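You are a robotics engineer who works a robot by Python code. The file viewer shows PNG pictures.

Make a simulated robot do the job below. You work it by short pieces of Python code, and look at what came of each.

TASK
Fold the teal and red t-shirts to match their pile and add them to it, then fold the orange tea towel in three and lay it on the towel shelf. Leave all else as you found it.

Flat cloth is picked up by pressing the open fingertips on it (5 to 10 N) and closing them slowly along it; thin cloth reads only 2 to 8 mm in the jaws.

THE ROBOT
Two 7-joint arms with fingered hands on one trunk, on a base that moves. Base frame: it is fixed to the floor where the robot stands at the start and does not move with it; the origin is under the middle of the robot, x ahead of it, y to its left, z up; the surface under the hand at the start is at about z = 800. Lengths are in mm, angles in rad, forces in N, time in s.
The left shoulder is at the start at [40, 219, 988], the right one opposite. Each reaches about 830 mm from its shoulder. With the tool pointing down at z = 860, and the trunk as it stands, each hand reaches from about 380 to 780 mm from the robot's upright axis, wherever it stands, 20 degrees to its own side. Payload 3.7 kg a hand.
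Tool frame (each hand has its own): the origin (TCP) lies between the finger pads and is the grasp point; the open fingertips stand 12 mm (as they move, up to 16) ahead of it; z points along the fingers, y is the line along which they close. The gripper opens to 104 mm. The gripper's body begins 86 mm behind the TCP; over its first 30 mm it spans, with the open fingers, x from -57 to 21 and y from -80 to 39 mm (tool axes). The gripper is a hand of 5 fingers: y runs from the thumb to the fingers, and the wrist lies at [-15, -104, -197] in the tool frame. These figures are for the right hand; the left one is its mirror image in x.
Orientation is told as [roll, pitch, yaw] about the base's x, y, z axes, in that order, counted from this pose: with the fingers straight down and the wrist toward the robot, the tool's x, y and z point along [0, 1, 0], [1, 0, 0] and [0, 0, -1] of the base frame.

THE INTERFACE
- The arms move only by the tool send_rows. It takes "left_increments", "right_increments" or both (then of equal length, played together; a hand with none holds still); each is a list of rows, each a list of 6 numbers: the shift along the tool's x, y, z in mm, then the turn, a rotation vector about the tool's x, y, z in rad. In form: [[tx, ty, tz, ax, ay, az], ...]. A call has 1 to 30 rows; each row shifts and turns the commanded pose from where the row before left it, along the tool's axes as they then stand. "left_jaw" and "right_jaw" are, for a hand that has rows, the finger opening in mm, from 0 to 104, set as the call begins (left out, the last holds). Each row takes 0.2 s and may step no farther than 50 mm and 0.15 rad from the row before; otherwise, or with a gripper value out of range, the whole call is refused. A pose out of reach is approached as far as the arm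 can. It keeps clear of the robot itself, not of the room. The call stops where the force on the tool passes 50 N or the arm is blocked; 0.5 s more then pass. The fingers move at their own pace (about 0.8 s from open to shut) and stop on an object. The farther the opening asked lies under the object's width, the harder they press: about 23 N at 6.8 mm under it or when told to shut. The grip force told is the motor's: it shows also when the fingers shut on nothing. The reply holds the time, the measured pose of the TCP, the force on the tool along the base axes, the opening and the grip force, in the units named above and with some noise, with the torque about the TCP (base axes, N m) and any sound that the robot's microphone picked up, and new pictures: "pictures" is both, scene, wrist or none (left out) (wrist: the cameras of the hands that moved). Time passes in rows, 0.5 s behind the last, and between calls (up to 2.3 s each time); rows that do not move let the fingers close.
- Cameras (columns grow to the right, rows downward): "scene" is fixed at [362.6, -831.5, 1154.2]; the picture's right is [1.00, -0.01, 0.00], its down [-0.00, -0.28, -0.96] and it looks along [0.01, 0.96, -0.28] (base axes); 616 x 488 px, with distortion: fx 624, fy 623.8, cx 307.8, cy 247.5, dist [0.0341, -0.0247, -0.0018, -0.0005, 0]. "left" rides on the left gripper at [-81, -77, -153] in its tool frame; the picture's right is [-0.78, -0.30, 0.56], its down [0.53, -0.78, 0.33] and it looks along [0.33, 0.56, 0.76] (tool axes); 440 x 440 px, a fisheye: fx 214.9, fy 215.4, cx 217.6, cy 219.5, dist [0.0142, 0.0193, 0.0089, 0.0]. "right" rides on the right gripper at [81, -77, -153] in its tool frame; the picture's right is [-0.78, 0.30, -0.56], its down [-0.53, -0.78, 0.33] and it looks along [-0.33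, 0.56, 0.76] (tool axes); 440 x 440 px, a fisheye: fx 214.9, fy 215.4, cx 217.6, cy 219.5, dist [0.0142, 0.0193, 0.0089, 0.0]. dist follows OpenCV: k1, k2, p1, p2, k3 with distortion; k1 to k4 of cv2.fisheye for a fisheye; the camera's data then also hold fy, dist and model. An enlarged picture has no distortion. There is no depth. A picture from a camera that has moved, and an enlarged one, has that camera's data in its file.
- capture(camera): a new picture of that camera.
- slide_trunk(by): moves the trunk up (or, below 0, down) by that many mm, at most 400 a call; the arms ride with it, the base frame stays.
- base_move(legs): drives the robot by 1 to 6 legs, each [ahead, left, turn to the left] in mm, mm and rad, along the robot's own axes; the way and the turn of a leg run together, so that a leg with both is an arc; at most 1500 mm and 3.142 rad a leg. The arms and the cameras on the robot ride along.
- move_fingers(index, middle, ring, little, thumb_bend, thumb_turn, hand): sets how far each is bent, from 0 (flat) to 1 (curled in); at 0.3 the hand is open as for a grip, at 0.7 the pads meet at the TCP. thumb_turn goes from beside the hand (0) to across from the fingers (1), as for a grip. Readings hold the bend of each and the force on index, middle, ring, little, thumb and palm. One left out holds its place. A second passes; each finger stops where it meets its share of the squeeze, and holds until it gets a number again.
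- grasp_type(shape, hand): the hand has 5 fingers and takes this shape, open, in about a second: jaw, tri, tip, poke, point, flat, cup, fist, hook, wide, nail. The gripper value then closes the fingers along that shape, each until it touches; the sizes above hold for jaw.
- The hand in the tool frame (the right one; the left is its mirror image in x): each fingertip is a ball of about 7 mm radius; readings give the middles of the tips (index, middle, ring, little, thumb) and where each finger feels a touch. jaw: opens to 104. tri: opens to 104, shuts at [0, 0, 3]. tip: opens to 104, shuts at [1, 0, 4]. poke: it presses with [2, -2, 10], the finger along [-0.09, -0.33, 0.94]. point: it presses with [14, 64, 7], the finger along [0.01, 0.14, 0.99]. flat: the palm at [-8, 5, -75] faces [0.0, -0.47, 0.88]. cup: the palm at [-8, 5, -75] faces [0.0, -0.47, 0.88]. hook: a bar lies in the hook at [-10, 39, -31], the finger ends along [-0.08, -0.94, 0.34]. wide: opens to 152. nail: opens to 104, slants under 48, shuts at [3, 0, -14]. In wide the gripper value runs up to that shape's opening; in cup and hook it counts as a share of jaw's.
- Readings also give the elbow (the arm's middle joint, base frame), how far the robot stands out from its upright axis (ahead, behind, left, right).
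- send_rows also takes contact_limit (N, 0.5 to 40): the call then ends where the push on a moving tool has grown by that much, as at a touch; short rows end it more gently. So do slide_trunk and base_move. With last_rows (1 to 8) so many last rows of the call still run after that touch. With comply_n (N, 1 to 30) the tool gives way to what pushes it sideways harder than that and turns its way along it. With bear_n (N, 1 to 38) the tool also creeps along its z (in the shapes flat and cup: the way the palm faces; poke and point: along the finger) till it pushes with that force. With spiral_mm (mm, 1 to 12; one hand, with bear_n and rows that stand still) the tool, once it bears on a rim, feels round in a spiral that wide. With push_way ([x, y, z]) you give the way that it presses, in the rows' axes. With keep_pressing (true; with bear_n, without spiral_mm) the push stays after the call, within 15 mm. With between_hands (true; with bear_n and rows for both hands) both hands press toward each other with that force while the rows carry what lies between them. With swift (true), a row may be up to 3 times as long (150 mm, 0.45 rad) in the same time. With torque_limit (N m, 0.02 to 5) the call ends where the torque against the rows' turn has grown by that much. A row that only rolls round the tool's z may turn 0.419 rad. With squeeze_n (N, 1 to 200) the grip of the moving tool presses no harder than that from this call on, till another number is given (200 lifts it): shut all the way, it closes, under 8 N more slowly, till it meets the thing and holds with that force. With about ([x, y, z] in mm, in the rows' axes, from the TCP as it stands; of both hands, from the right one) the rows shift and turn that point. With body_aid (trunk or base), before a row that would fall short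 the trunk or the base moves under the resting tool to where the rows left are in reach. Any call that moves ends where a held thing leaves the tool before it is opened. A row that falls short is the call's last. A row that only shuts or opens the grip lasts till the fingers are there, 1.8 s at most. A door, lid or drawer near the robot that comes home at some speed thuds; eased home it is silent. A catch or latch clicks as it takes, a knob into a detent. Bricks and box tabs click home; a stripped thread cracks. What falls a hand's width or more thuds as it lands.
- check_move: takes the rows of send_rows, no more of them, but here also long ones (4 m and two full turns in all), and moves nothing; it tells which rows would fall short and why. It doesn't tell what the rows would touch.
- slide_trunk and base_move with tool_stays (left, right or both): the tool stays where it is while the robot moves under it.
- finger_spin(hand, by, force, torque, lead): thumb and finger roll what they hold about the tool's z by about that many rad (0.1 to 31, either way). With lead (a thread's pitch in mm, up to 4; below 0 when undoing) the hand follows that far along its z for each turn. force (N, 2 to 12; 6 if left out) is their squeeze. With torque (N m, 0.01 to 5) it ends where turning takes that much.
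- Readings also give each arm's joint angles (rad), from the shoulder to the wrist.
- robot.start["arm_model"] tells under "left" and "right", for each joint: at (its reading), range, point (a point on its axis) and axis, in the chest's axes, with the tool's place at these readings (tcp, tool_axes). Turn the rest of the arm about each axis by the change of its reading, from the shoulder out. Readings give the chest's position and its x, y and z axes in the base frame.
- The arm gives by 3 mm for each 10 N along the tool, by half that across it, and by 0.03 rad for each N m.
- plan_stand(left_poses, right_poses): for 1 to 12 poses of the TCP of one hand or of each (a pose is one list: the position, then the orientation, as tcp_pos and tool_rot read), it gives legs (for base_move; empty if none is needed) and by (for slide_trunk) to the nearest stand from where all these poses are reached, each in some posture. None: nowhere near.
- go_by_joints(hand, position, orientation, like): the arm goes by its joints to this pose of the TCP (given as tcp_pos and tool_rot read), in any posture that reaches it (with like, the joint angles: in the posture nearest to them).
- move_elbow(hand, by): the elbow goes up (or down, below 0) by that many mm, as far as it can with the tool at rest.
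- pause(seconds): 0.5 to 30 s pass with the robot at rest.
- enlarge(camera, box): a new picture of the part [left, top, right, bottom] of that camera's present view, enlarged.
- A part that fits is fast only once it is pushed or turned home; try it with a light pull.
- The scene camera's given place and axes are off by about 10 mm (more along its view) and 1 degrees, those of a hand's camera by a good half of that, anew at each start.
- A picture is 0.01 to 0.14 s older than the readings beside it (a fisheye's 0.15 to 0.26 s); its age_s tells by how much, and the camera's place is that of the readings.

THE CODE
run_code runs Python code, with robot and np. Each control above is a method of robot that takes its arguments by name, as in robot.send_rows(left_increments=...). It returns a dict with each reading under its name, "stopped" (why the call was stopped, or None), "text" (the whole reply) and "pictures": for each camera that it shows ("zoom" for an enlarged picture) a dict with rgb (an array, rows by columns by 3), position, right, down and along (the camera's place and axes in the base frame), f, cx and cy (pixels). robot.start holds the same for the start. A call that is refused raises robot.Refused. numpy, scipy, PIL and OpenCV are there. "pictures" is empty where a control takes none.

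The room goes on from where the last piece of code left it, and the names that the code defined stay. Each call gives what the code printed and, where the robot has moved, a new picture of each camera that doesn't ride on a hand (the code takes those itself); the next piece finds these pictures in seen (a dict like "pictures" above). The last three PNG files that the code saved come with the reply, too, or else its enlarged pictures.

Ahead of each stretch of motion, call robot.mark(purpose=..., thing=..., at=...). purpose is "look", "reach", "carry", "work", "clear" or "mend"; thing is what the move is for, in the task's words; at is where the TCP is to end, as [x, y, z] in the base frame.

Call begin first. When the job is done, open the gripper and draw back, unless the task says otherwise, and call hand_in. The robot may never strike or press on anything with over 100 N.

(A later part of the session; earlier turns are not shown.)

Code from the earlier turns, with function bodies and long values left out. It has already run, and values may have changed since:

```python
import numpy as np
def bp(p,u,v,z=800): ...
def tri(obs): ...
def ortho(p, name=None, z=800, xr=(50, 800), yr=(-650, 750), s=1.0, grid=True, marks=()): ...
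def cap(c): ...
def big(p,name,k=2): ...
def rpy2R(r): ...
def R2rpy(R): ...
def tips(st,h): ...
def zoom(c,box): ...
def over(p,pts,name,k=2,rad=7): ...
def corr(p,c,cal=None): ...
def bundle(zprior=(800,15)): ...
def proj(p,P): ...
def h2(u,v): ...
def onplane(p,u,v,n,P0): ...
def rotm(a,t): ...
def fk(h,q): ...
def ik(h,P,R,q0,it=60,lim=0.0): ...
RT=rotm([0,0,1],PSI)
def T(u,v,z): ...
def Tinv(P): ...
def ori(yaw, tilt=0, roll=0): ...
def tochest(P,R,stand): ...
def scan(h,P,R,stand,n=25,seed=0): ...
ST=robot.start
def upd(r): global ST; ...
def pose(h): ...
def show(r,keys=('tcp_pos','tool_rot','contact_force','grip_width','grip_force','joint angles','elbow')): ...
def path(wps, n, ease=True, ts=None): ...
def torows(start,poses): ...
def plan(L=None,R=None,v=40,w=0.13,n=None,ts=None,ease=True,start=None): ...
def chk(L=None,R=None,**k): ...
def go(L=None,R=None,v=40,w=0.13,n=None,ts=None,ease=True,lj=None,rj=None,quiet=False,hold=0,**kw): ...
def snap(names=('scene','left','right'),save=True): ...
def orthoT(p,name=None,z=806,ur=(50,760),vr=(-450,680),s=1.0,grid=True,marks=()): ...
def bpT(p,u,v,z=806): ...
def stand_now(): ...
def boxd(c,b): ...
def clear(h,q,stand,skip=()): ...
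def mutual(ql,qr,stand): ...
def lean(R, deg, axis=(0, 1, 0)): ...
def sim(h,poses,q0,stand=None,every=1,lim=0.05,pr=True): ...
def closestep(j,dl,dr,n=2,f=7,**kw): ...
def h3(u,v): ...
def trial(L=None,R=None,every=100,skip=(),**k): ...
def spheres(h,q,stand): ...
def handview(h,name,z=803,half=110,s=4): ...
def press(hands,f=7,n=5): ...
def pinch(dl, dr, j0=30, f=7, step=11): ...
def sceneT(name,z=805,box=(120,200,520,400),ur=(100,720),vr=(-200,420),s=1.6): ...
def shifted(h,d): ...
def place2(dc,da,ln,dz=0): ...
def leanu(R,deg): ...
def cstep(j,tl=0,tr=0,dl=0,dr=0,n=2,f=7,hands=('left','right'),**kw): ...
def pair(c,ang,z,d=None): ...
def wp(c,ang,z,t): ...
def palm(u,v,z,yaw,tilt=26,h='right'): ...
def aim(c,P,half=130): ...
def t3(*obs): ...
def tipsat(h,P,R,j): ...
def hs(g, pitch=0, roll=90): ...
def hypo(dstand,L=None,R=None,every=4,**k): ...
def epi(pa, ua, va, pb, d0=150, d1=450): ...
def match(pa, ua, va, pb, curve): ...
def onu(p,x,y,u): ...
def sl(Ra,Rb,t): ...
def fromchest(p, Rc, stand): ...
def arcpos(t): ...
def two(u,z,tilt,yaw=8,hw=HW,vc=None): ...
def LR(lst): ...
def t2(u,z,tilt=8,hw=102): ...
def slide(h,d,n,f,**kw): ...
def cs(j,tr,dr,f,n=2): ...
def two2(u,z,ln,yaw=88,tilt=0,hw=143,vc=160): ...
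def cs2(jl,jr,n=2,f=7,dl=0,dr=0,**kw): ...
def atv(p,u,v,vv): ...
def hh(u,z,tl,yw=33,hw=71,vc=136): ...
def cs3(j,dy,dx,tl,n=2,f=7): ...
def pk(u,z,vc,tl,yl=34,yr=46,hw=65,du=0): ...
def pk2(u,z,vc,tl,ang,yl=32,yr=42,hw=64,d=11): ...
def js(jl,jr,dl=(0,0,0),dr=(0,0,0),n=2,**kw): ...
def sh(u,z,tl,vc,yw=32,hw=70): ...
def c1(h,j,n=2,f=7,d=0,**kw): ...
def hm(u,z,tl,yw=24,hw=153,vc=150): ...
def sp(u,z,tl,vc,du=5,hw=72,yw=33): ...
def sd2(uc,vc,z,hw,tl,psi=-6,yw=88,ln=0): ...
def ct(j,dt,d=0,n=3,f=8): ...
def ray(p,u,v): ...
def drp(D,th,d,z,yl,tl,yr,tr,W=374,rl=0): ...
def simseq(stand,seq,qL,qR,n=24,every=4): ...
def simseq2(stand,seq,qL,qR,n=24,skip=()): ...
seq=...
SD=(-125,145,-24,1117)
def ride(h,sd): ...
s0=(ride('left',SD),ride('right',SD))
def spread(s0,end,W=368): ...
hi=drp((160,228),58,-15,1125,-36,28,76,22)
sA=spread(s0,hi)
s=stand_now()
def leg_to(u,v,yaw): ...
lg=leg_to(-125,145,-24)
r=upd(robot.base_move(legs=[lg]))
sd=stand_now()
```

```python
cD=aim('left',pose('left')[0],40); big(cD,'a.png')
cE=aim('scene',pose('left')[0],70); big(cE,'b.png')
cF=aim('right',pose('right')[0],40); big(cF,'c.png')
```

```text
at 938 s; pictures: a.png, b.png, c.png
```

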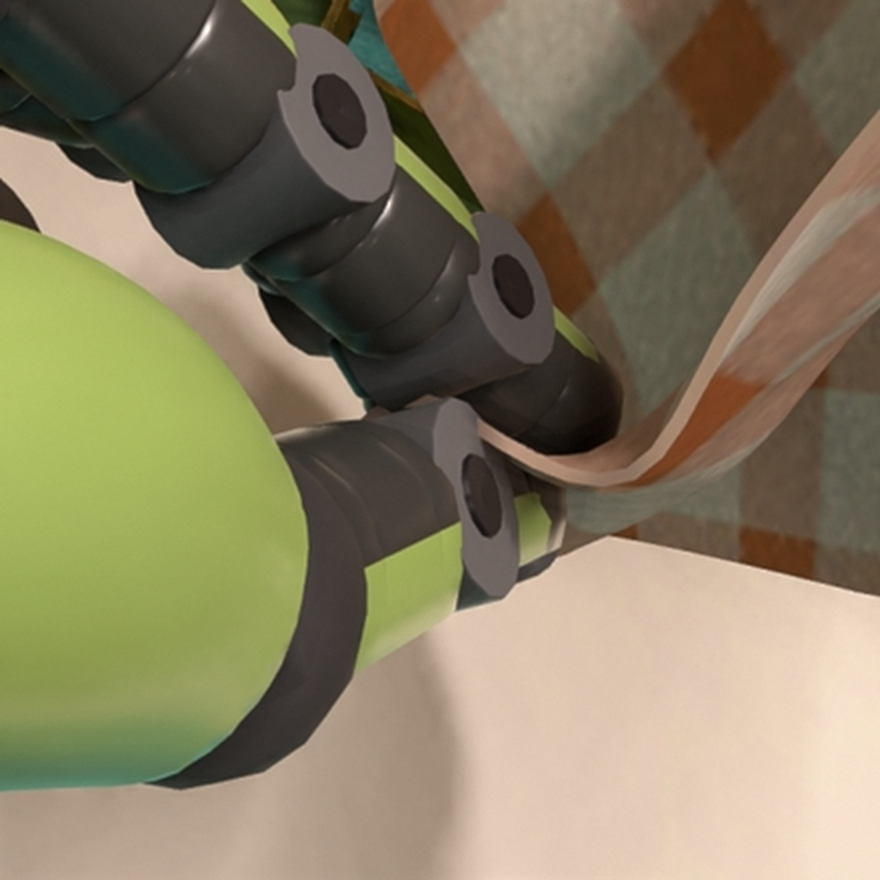

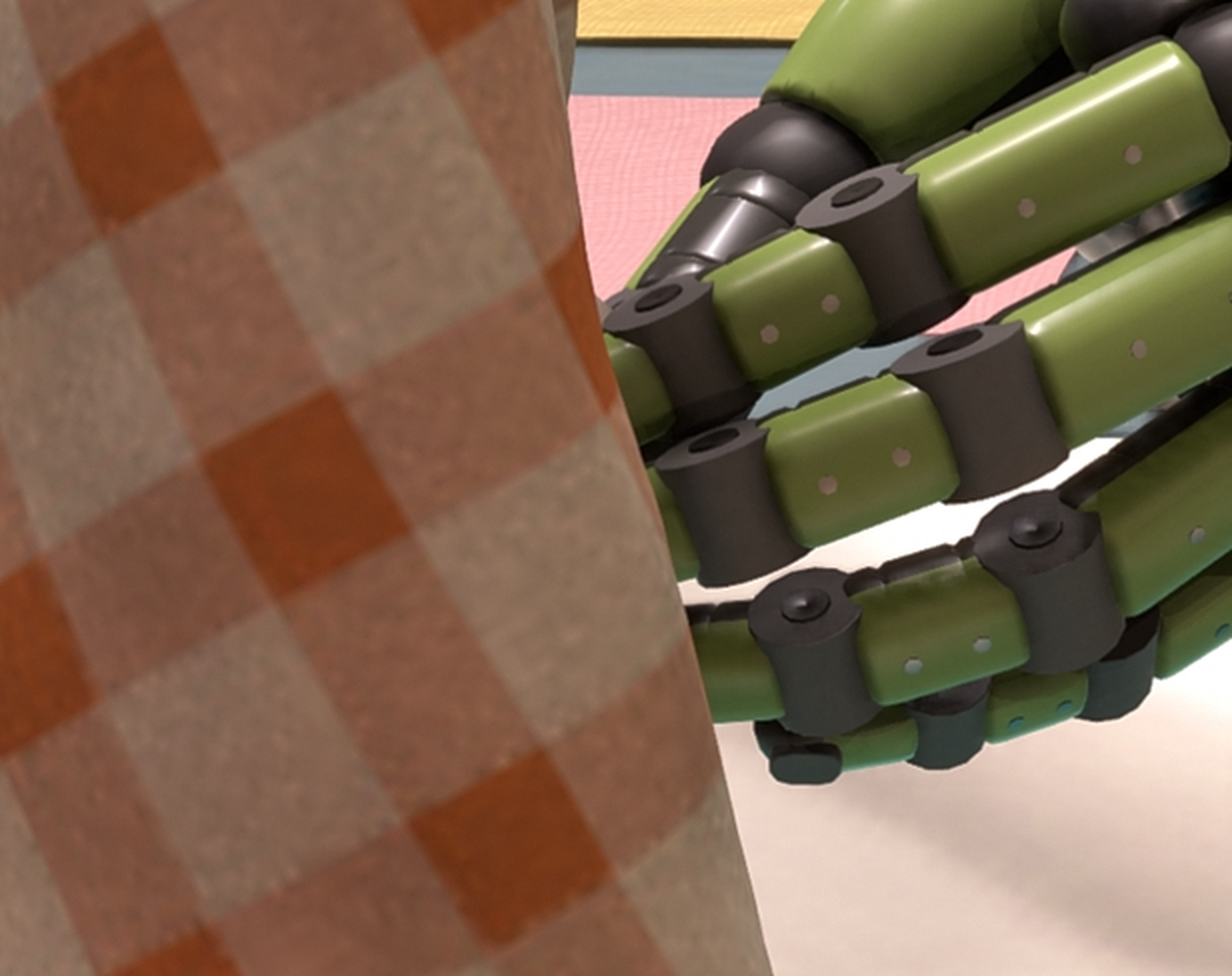

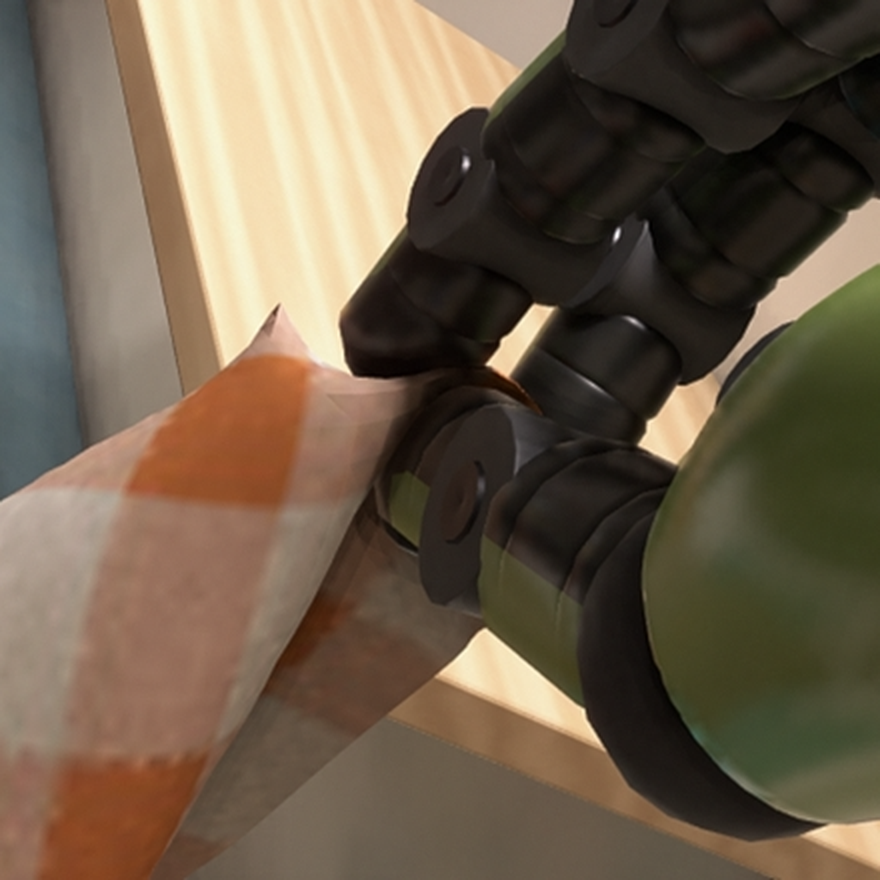

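```python
robot.mark(purpose='work',thing='orange tea towel',at=[float(x) for x in T(159,255,1125)])
go([(T(338,66,970),ori(-48,3,-60))],None,v=16,squeeze_n=12)
print(ST['left_fingertips'])
cD=aim('left',pose('left')[0],40); big(cD,'a.png')
```

```text
t 939.9 stopped: None base [-117.3, 154.3, -0.492] chest [-115.0, 151.8, 1117.0]
  left T [338.0, 66.0, 972.0] tcp_pos=[341.5, 41.1, 972.4] tool_rot=[-1.045, -0.049, -0.911] contact_force=[0.3, 1.0, 0.6] grip_width=0.0 grip_force=12.0 joint angles=[0.977, 1.072, -1.004, 1.822, 2.18, -0.754, 0.237] elbow=[277.0, 496.0, 1032.9]
  right T [318.0, -44.0, 1321.0] tcp_pos=[313.5, -67.4, 1320.9] tool_rot=[-0.003, -0.655, 1.332] contact_force=[0.7, -0.8, -0.1] grip_width=3.6 grip_force=21.7 joint angles=[1.808, 0.08, -0.443, 0.688, 1.981, -1.726, -0.747] elbow=[72.5, -222.2, 1208.7]
   left joints allow a turn about the tool's z of: [1.92, -2.967] | stops so far: 1, the hardest at 65 N
[[-5.8, -2.5, 2.1], [10.9, 5.3, 6.8], [27.6, -0.3, 1.3], [43.0, 1.4, -12.4], [6.3, -6.5, 3.6]]
at 940 s; pictures: scene, a.png
```

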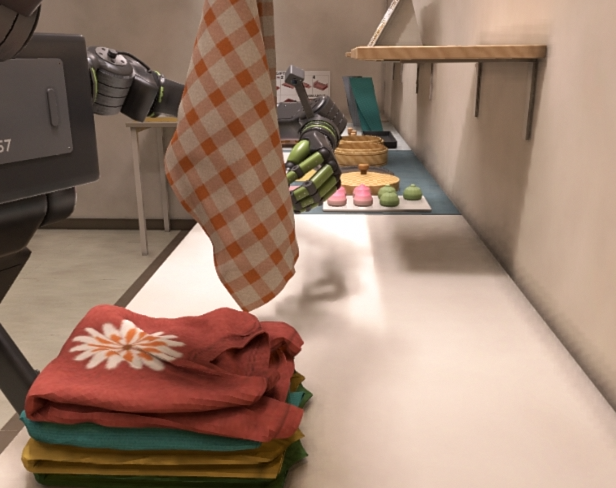

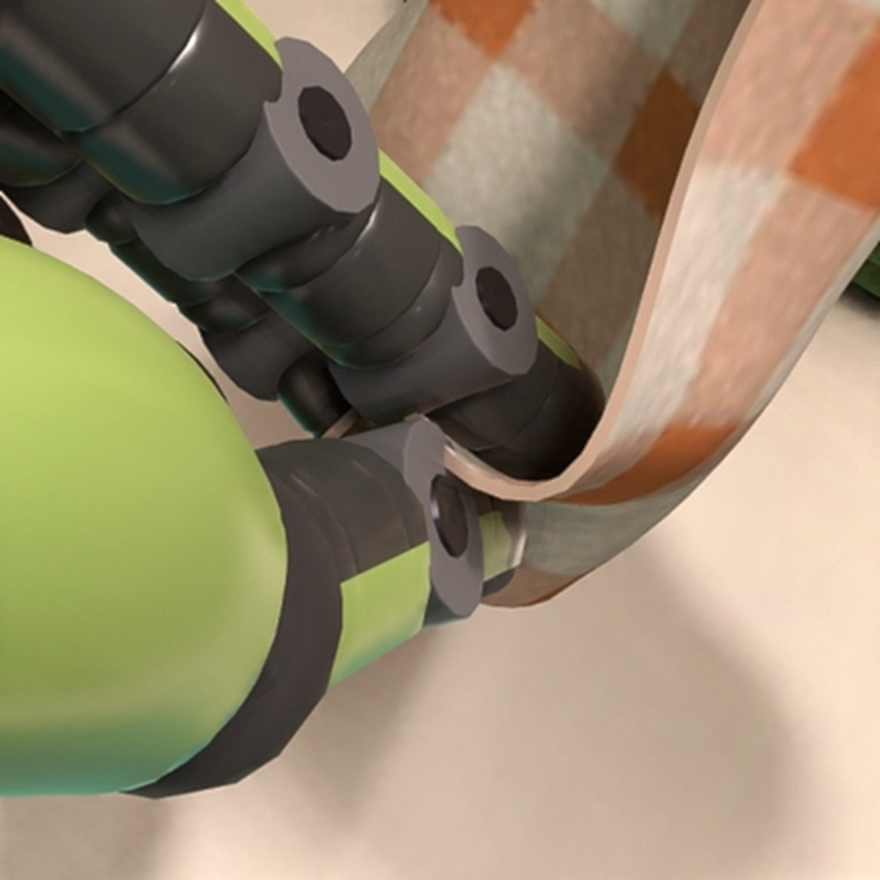

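```python
s0=(pose('left'),pose('right'))
hi=drp((160,228),62,-15,1125,-34,28,76,22,W=370)
sA=spread(s0,hi,W=364)
sA=[((a[0]+RT@np.array([-14*k,0,0]),a[1]),(b[0]+RT@np.array([-6*k,0,0]),b[1])) for (a,b),k in zip(sA,(0.8,1.2,0.8,0))]
for a,b in sA: print(np.round(Tinv(a[0])),np.round(Tinv(b[0])),round(np.linalg.norm(a[0]-b[0])))
L=[a for a,b in sA];R=[b for a,b in sA]
ok=trial(L,R,ts=[0,1,2,3,4],n=22)
if ok[0] and ok[1]>15 and ok[2]>12:
    go(L,R,ts=[0,1,2,3,4],n=22,hold=2)
    print(ST['left_fingertips'])
    S=snap()
```

```text
[ 329.  208. 1007.] [ 268.   18. 1311.] 363
[ 328.  349. 1053.] [ 219.   80. 1269.] 361
[ 331.  473. 1098.] [ 182.  160. 1199.] 361
[ 331.  581. 1125.] [ 157.  254. 1125.] 370
clear {'left': ((33, 'wrist', 'shelf'), 2), 'right': ((130, 'elbow', 'pile'), 20)} mutual ((198, 'upper', 'fingers'), 21) end q {'left': [1.37, 2.33, -1.13, 1.69, 2.57, -1.03, -0.89], 'right': [1.47, -0.11, -0.96, 1.94, 1.42, -1.19, 0.28]}
22 rows; every row is in reach
left fingertips at the last pose, as now bent (base frame): [[370.0, 552.0, 1121.0], [387.0, 559.0, 1120.0], [392.0, 577.0, 1123.0], [398.0, 591.0, 1136.0], [376.0, 563.0, 1119.0]]
right fingertips at the last pose, as now bent (base frame): [[170.0, 253.0, 1125.0], [189.0, 247.0, 1125.0], [202.0, 237.0, 1126.0], [216.0, 230.0, 1138.0], [176.0, 240.0, 1124.0]]
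t 947.4 stopped: None base [-117.3, 154.3, -0.492] chest [-115.9, 154.5, 1117.3]
  left T [331.0, 582.0, 1124.0] tcp_pos=[373.4, 555.9, 1124.2] tool_rot=[-0.001, -0.493, -0.667] contact_force=[-2.5, -3.8, -1.0] grip_width=0.0 grip_force=12.2 joint angles=[1.497, 2.299, -1.126, 1.693, 2.445, -1.089, -0.796] elbow=[-33.1, 637.8, 1138.5]
  right T [154.0, 256.0, 1124.0] tcp_pos=[172.3, 244.1, 1124.5] tool_rot=[-0.005, -0.388, 1.256] contact_force=[2.1, 2.7, -0.9] grip_width=3.5 grip_force=22.4 joint angles=[1.639, -0.01, -1.1, 1.943, 1.534, -0.977, 0.3] elbow=[102.8, -195.2, 1145.8]
   left joints allow a turn about the tool's z of: [1.222, -0.698] | right joints allow a turn about the tool's z of: [1.92, -1.745] | stops so far: 1, the hardest at 65 N
[[-6.0, -1.9, 1.7], [10.9, 5.3, 6.8], [27.6, -0.3, 1.3], [43.0, 1.4, -12.4], [6.3, -6.5, 3.6]]
at 948 s; pictures: scene, scene.png, left.png, right.png
```

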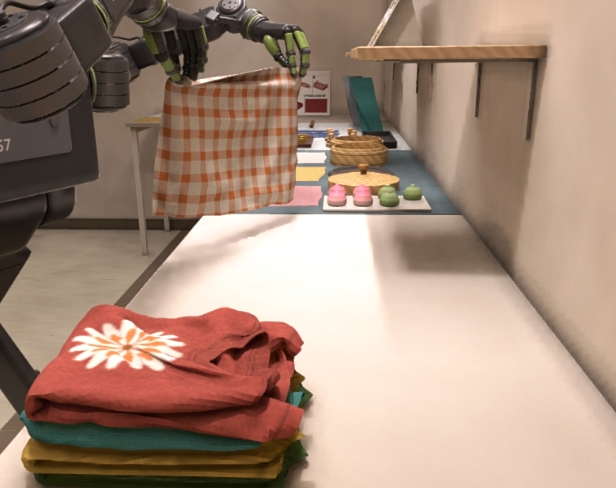

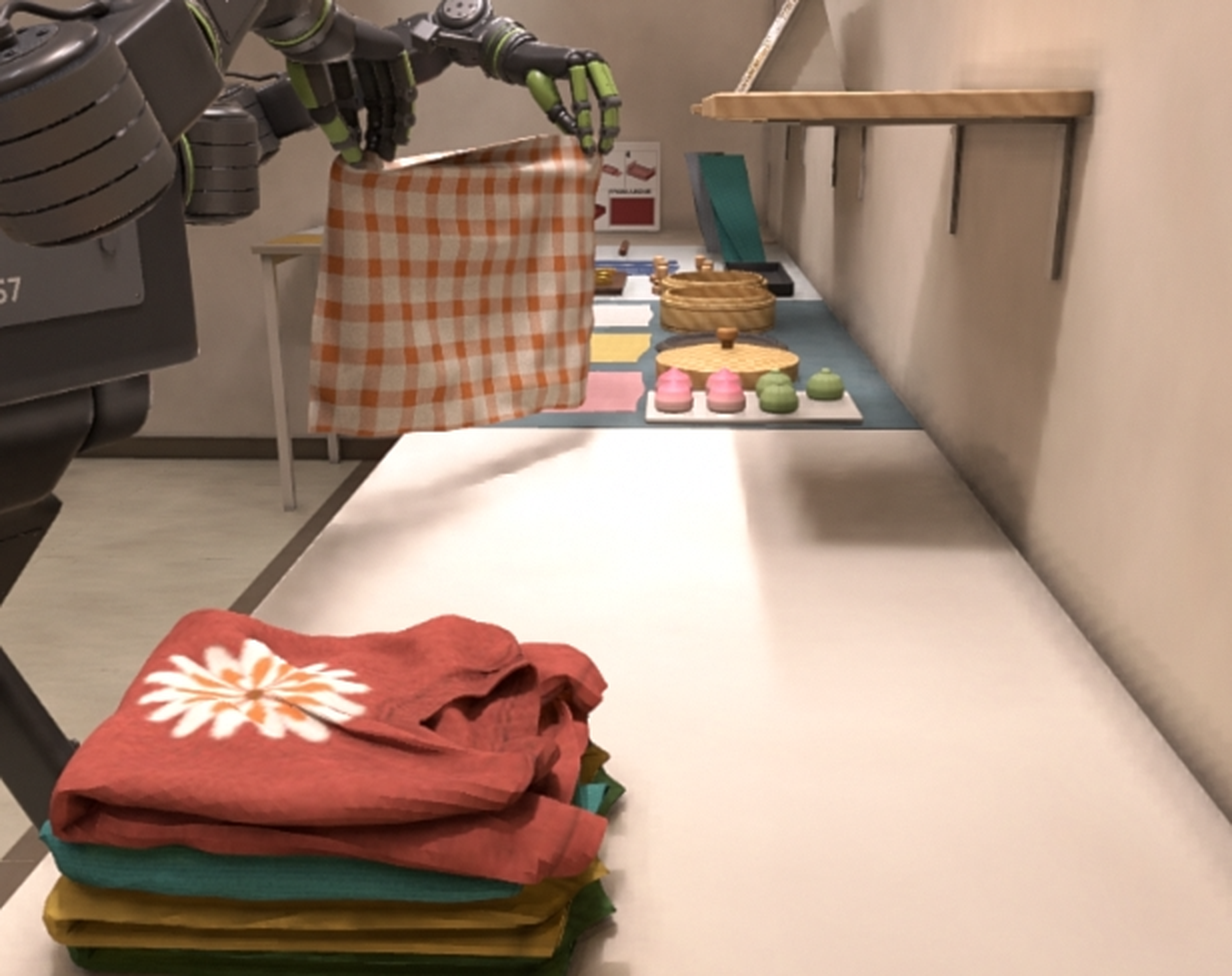

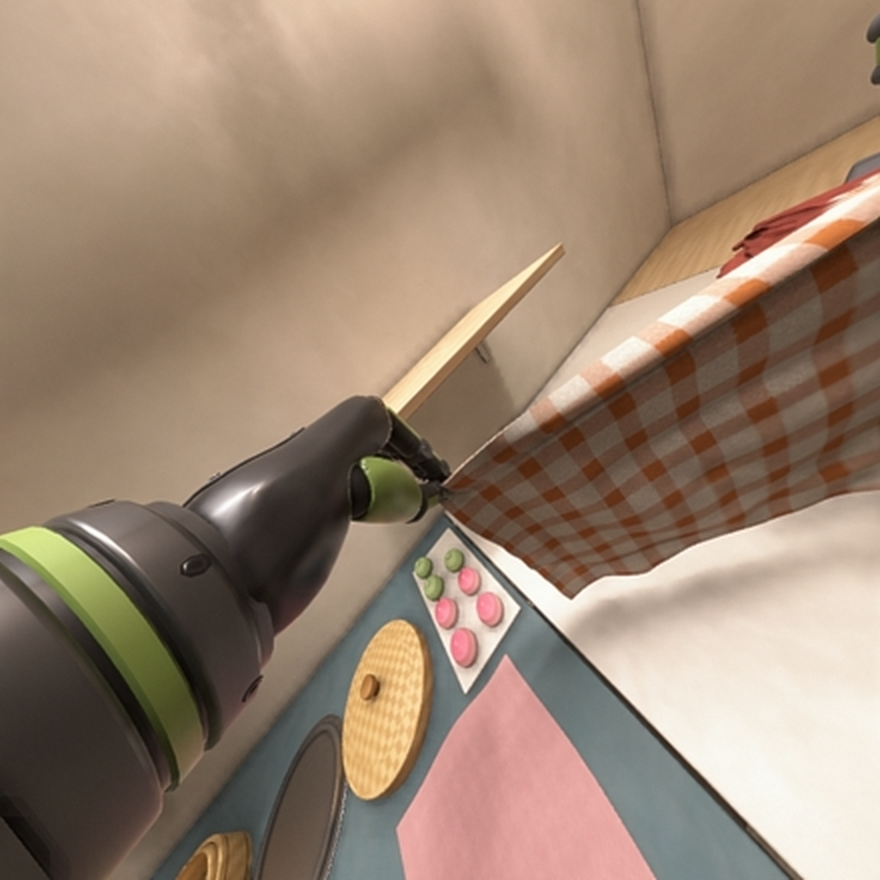

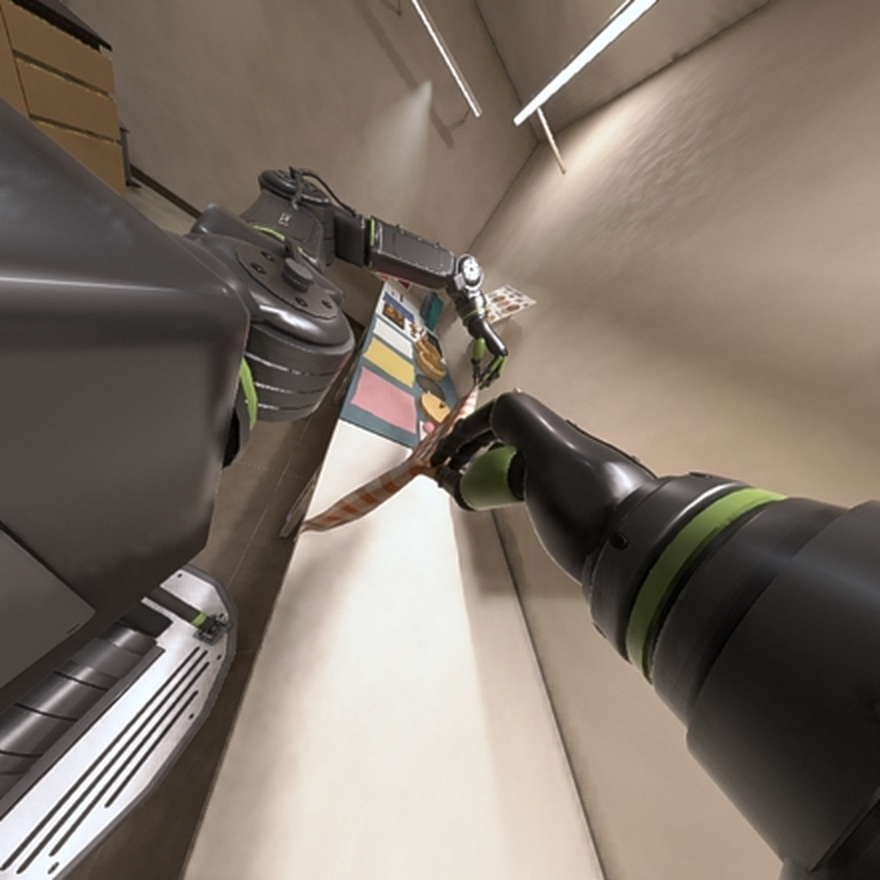

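```python
za=aim('scene',T(230,400,990),230); big(za,'a.png')
zb=aim('right',T(125,245,870),70); big(zb,'b.png')
zc=aim('left',T(320,590,870),70); big(zc,'c.png')
```

```text
at 950 s; pictures: a.png, b.png, c.png
```

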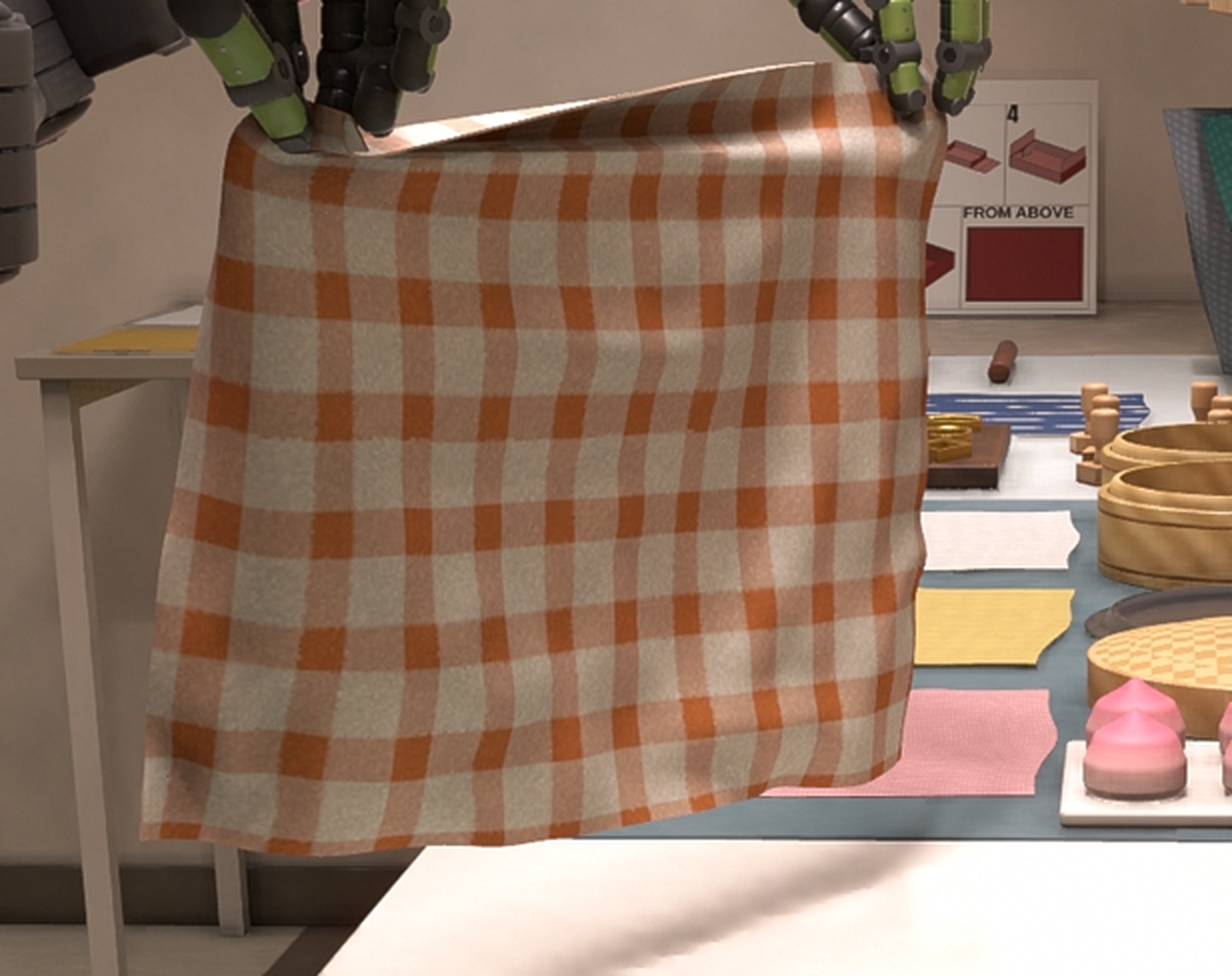

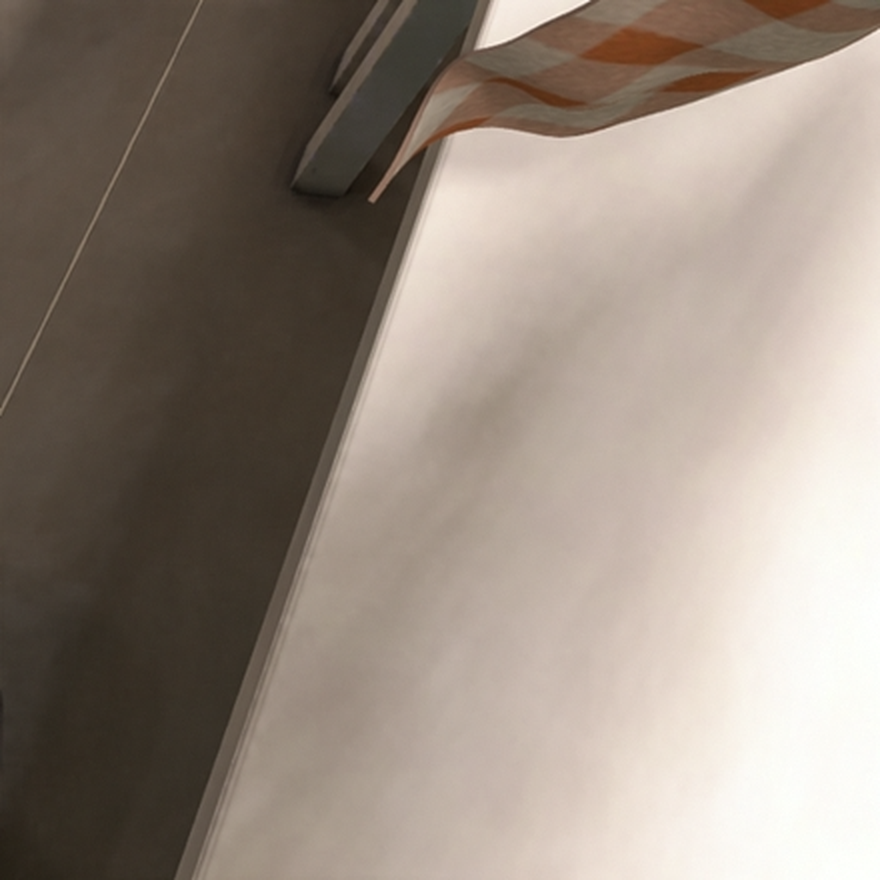

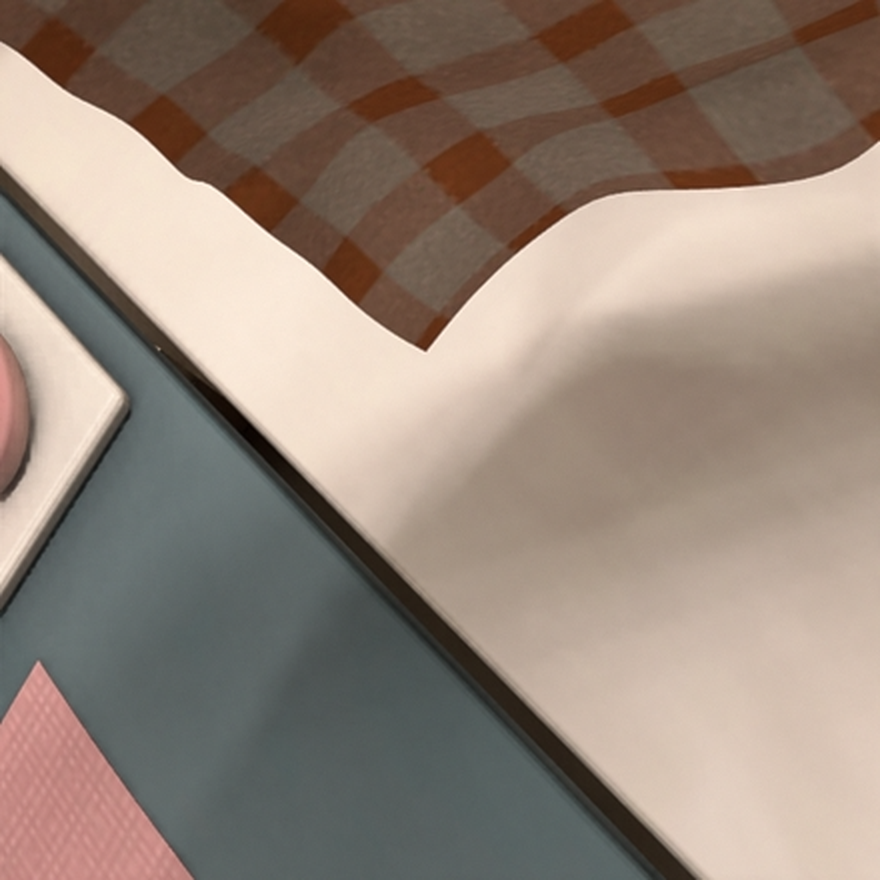

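```python
print(t3((za,140,838),(zb,373,203)),t3((za,860,783),(zc,425,350)))
W=366
seq=[drp((185,228),61,-8,1075,-34,30,74,20,W=W),
     drp((182,226),57,48,1012,-38,35,68,18,W=W),
     drp((178,222),43,122,944,-46,35,58,14,W=W),
     drp((174,216),23,198,880,-56,29,42,8,W=W),
     drp((172,208),9,258,836,-60,22,26,4,W=W),
     drp((170,195),5,266,826,-60,20,22,4,W=W)]
for a,b in seq: print(np.round(Tinv(a[0])),np.round(Tinv(b[0])))
L=[a for a,b in seq];R=[b for a,b in seq]
TS=[0,0.9,1.9,3.1,4.4,5.6,6.1]
rows,PP=plan(L,R,ts=TS,n=30)
print([round(np.linalg.norm(a[0]-b[0])) for a,b in zip(PP['left'],PP['right'])], max(np.linalg.norm(x[:3]) for x in rows['left']))
ok=trial(L,R,ts=TS,n=30)
```

```text
(array([ 85.5, 265.5, 889.8]), [[2.0, -1.0], [-4.0, 1.0]]) (array([311.5, 578.9, 841.4]), [[10.0, -4.0], [23.0, 16.0]])
[ 366.  571. 1075.] [ 189.  251. 1075.]
[ 434.  525. 1012.] [ 234.  218. 1012.]
[545. 397. 944.] [277. 148. 944.]
[609. 185. 880.] [272.  42. 880.]
[596.  14. 836.] [234. -43. 836.]
[580. -36. 826.] [215. -68. 826.]
[371, 370, 369, 367, 366, 366, 365, 365, 366, 366, 366, 366, 366, 366, 366, 366, 366, 366, 367, 367, 366, 364, 364, 364, 364, 365, 366, 366, 366, 366] 41.85546703057787
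clear {'left': ((20, 'knuckle', 'shelf'), 9), 'right': ((37, 'palm', 'pile'), 29)} mutual ((176, 'cam', 'knuckle'), 29) end q {'left': [1.39, 0.41, -1.76, 0.83, 2.17, -0.33, -0.63], 'right': [1.13, 0.81, -1.46, 2.19, 0.77, -0.99, 0.7]}
30 rows; left hand would fall short: row 16, 17, 18, 19 (row 16: joint 3, 5 at its end (1 is at the shoulder); short by 21.0 mm and 0.017 rad; another posture of the arm reaches the last pose; with body_aid the robot looks for a place from which the rows are in reach)
left fingertips at the last pose, as now bent (base frame): [[569.0, -81.0, 822.0], [587.0, -81.0, 820.0], [600.0, -68.0, 824.0], [612.0, -59.0, 837.0], [579.0, -73.0, 820.0]]
right fingertips at the last pose, as now bent (base frame): [[217.0, -76.0, 824.0], [222.0, -95.0, 825.0], [223.0, -111.0, 828.0], [228.0, -125.0, 840.0], [209.0, -88.0, 827.0]]
at 950 s; pictures: scene
```

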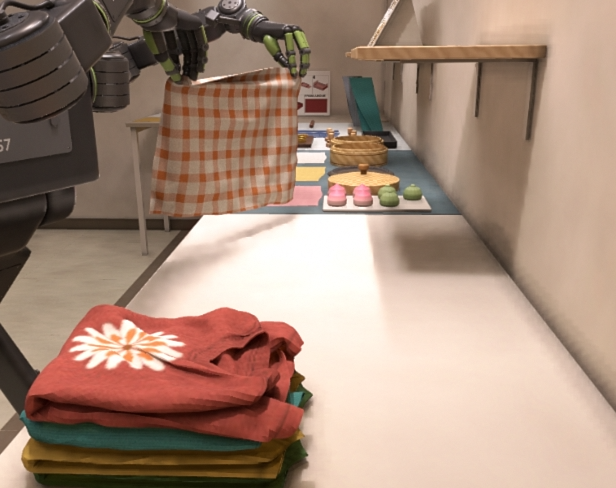

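```python
def mk(yl,tl,rl,ln=(0,0,0,0,0,0)):
    base=[((185,228),61,-8,1072,74,20),((182,226),57,46,1008,68,18),((178,222),43,116,942,58,14),((174,216),23,190,880,42,8),((172,208),9,246,836,26,4),((170,192),5,252,826,22,4)]
    s=[drp(D,th,d,z,a,b,yr,tr,W=366,rl=c) for (D,th,d,z,yr,tr),a,b,c in zip(base,yl,tl,rl)]
    return [(a[0],lean(a[1],l)) for (a,b),l in zip(s,ln)],[b for a,b in s]
for nm,args in {'a':((-38,-48,-62,-68,-64,-60),(30,35,35,29,22,20),(0,)*6),
                'b':((-34,-38,-46,-56,-60,-60),(30,33,30,26,22,20),(-5,-15,-22,-15,-5,0)),
                'c':((-30,-30,-34,-48,-60,-60),(30,35,35,29,22,20),(0,)*6)}.items():
    L,R=mk(*args); print(nm); ok=trial(L,R,ts=TS,n=30)
```

```text
a
clear {'left': ((15, 'wrist', 'shelf'), 14), 'right': ((47, 'palm', 'pile'), 29)} mutual ((176, 'cam', 'knuckle'), 29) end q {'left': [1.42, 0.45, -1.82, 0.88, 2.24, -0.3, -0.66], 'right': [1.13, 0.78, -1.47, 2.2, 0.74, -1.01, 0.73]}
30 rows; left hand would fall short: row 14, 15, 16, 17, 18, 19, 20, 21 (row 14: joint 3, 5 at its end (1 is at the shoulder); short by 5.0 mm and 0.0 rad; another posture of the arm reaches the last pose; with body_aid the robot looks for a place from which the rows are in reach)
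left fingertips at the last pose, as now bent (base frame): [[568.0, -70.0, 822.0], [587.0, -70.0, 820.0], [600.0, -57.0, 824.0], [612.0, -48.0, 837.0], [579.0, -62.0, 820.0]]
right fingertips at the last pose, as now bent (base frame): [[217.0, -65.0, 824.0], [222.0, -83.0, 825.0], [222.0, -100.0, 828.0], [228.0, -114.0, 840.0], [209.0, -77.0, 827.0]]
b
clear {'left': ((16, 'knuckle', 'shelf'), 8), 'right': ((47, 'palm', 'pile'), 29)} mutual ((176, 'cam', 'knuckle'), 29) end q {'left': [1.3, 0.46, -1.53, 0.88, 1.87, -0.4, -0.51], 'right': [1.13, 0.78, -1.47, 2.2, 0.74, -1.01, 0.73]}
30 rows; left hand would fall short: row 14, 15, 16, 17, 18, 19 (row 14: joint 3, 5 at its end (1 is at the shoulder); short by 21.0 mm and 0.035 rad; another posture of the arm reaches the last pose; with body_aid the robot looks for a place from which the rows are in reach)
left fingertips at the last pose, as now bent (base frame): [[569.0, -70.0, 822.0], [588.0, -70.0, 820.0], [600.0, -57.0, 823.0], [612.0, -48.0, 836.0], [579.0, -62.0, 820.0]]
right fingertips at the last pose, as now bent (base frame): [[217.0, -65.0, 824.0], [222.0, -83.0, 825.0], [222.0, -100.0, 828.0], [228.0, -114.0, 840.0], [209.0, -77.0, 827.0]]
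c
clear {'left': ((27, 'knuckle', 'shelf'), 9), 'right': ((47, 'palm', 'pile'), 29)} mutual ((176, 'cam', 'knuckle'), 29) end q {'left': [1.53, 0.4, -2.11, 0.88, 2.84, -0.23, -1.03], 'right': [1.13, 0.78, -1.47, 2.2, 0.74, -1.01, 0.73]}
30 rows; every row is in reach
left fingertips at the last pose, as now bent (base frame): [[568.0, -70.0, 822.0], [587.0, -70.0, 820.0], [599.0, -57.0, 824.0], [612.0, -48.0, 837.0], [578.0, -61.0, 820.0]]
right fingertips at the last pose, as now bent (base frame): [[217.0, -65.0, 824.0], [222.0, -83.0, 825.0], [222.0, -100.0, 828.0], [228.0, -114.0, 840.0], [209.0, -77.0, 827.0]]
at 950 s; pictures: scene
```

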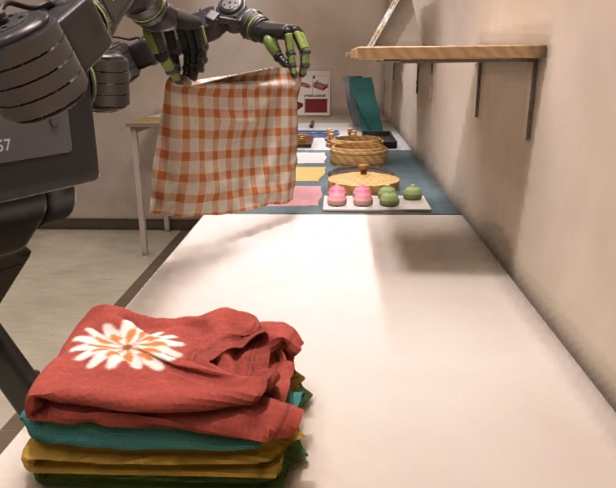

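```python
L,R=mk((-29,-27,-30,-44,-57,-60),(30,35,35,29,22,20),(0,)*6)
ok=trial(L,R,ts=TS,n=30)
if ok[0] and ok[1]>15 and ok[2]>12:
    robot.mark(purpose='work',thing='orange tea towel',at=[float(x) for x in L[-1][0]])
    go(L,R,ts=TS,n=30)
    S=snap(save=False)
    sceneT('a.png',z=803,box=(150,200,560,400),ur=(100,720),vr=(-160,360),s=1.7)
    big(S['left'],'b.png'); big(S['right'],'c.png')
```

```text
clear {'left': ((28, 'knuckle', 'shelf'), 9), 'right': ((47, 'palm', 'pile'), 29)} mutual ((176, 'cam', 'knuckle'), 24) end q {'left': [1.31, 0.46, -1.57, 0.88, 1.9, -0.39, -0.52], 'right': [1.13, 0.78, -1.47, 2.2, 0.74, -1.01, 0.73]}
30 rows; every row is in reach
left fingertips at the last pose, as now bent (base frame): [[568.0, -70.0, 822.0], [587.0, -71.0, 820.0], [599.0, -57.0, 824.0], [612.0, -48.0, 837.0], [578.0, -62.0, 820.0]]
right fingertips at the last pose, as now bent (base frame): [[217.0, -65.0, 824.0], [222.0, -83.0, 825.0], [222.0, -100.0, 828.0], [228.0, -114.0, 840.0], [209.0, -77.0, 827.0]]
t 955.8 stopped: None base [-117.3, 154.3, -0.492] chest [-115.2, 149.1, 1115.6]
  left T [578.0, -28.0, 824.0] tcp_pos=[574.2, -70.4, 824.5] tool_rot=[0.0, -0.348, -1.119] contact_force=[-1.8, -0.4, 0.0] grip_width=0.0 grip_force=11.8 joint angles=[1.346, 0.482, -1.634, 0.922, 1.932, -0.358, -0.494] elbow=[331.9, 303.6, 1047.6]
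  right T [214.0, -61.0, 829.0] tcp_pos=[209.3, -76.3, 829.0] tool_rot=[-0.001, -0.063, 0.311] contact_force=[2.4, 0.2, -0.5] grip_width=2.5 grip_force=21.6 joint angles=[1.15, 0.775, -1.47, 2.213, 0.757, -1.028, 0.738] elbow=[-88.3, -348.5, 1020.4]
   left joints allow a turn about the tool's z of: [0.524, 0.0] | right joints allow a turn about the tool's z of: [2.094, -3.665] | stops so far: 1, the hardest at 65 N
at 956 s; pictures: scene, a.png, b.png, c.png
```

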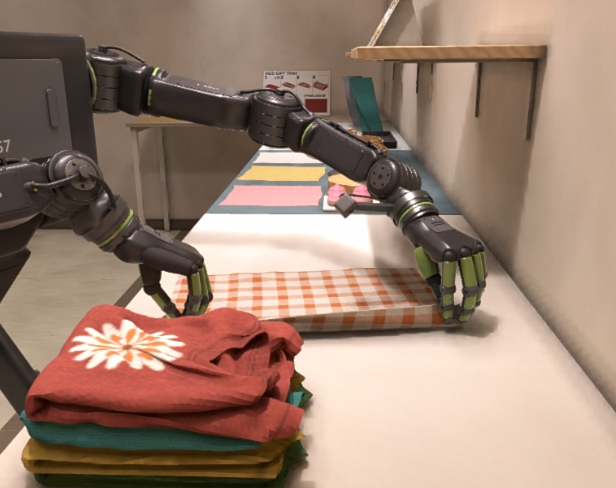

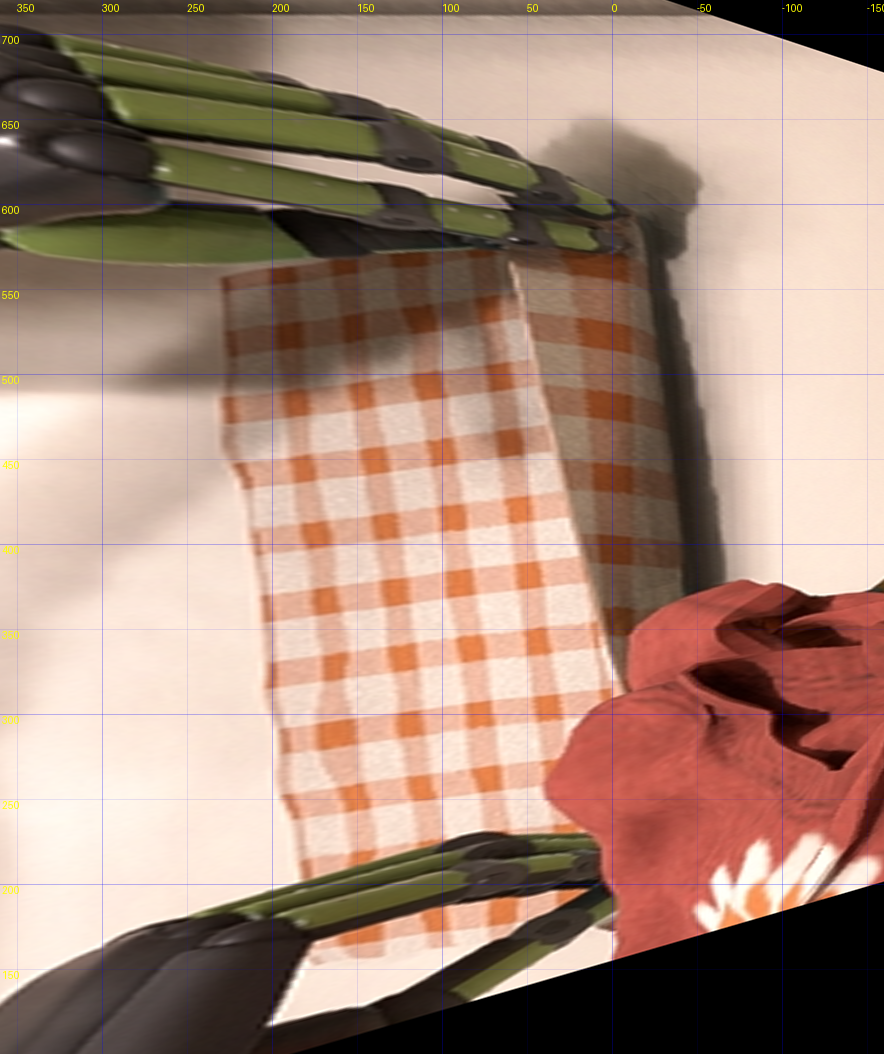

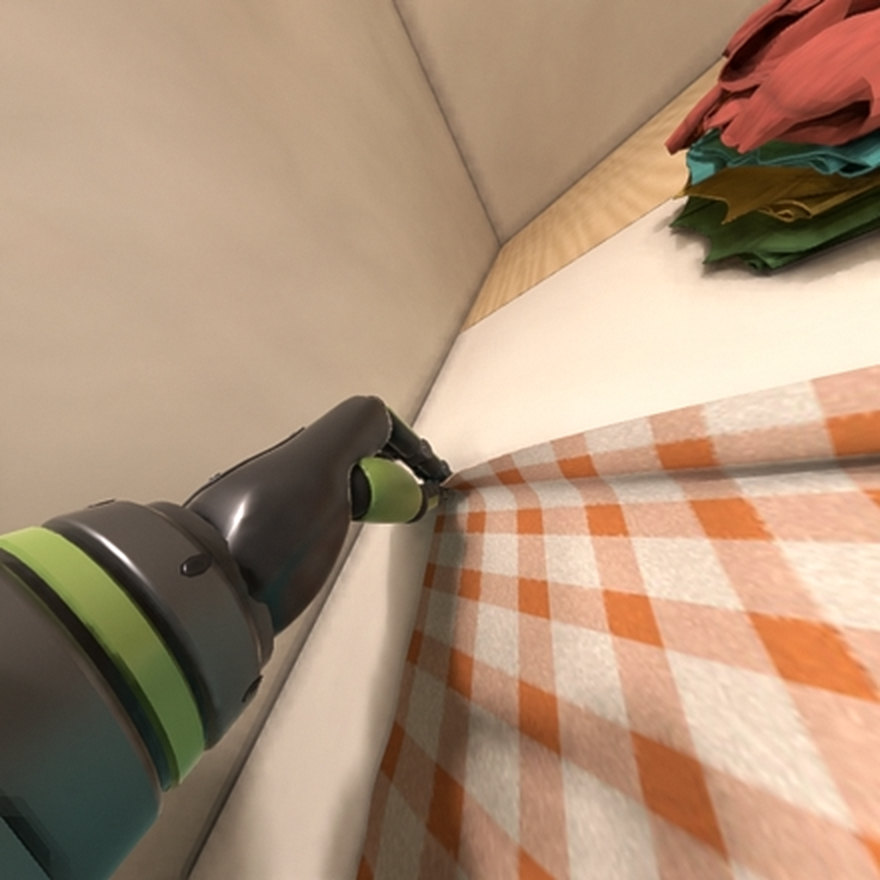

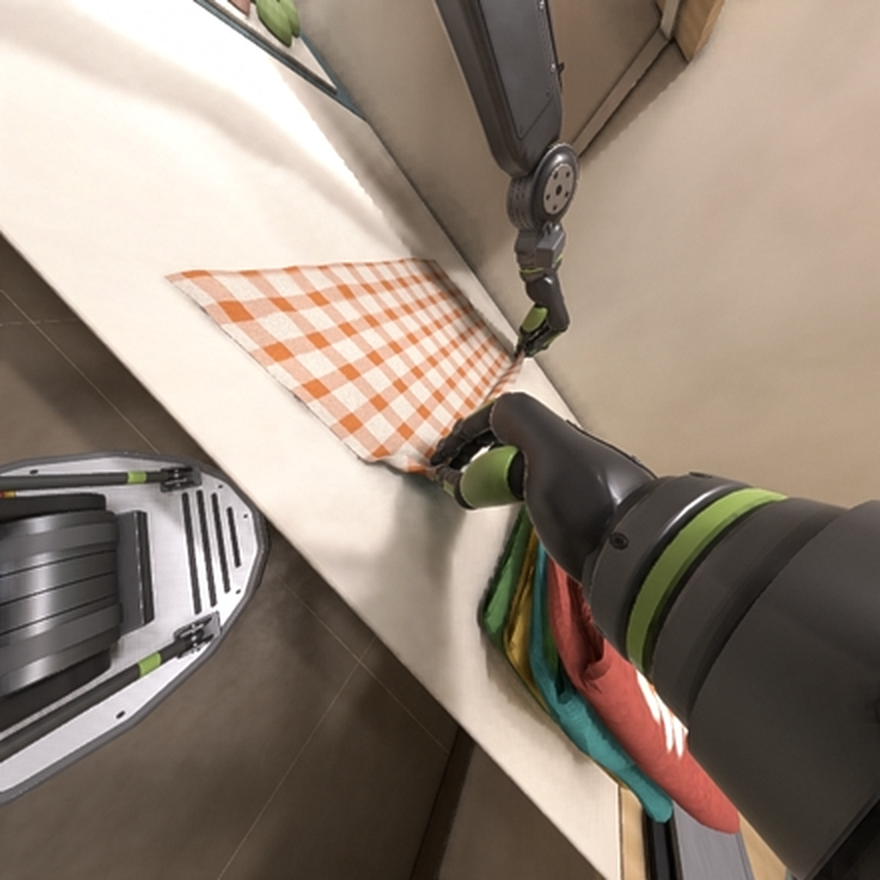

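```python
pr=cap('right'); orthoT(pr,'a.png',z=803,ur=(110,640),vr=(-130,300),s=2)
zb=aim('right',pose('right')[0]+RT@np.array([0,20,-10]),70); big(zb,'b.png')
zc=aim('left',T(540,-20,825),90); big(zc,'c.png')
```

```text
at 956 s; pictures: a.png, b.png, c.png
```

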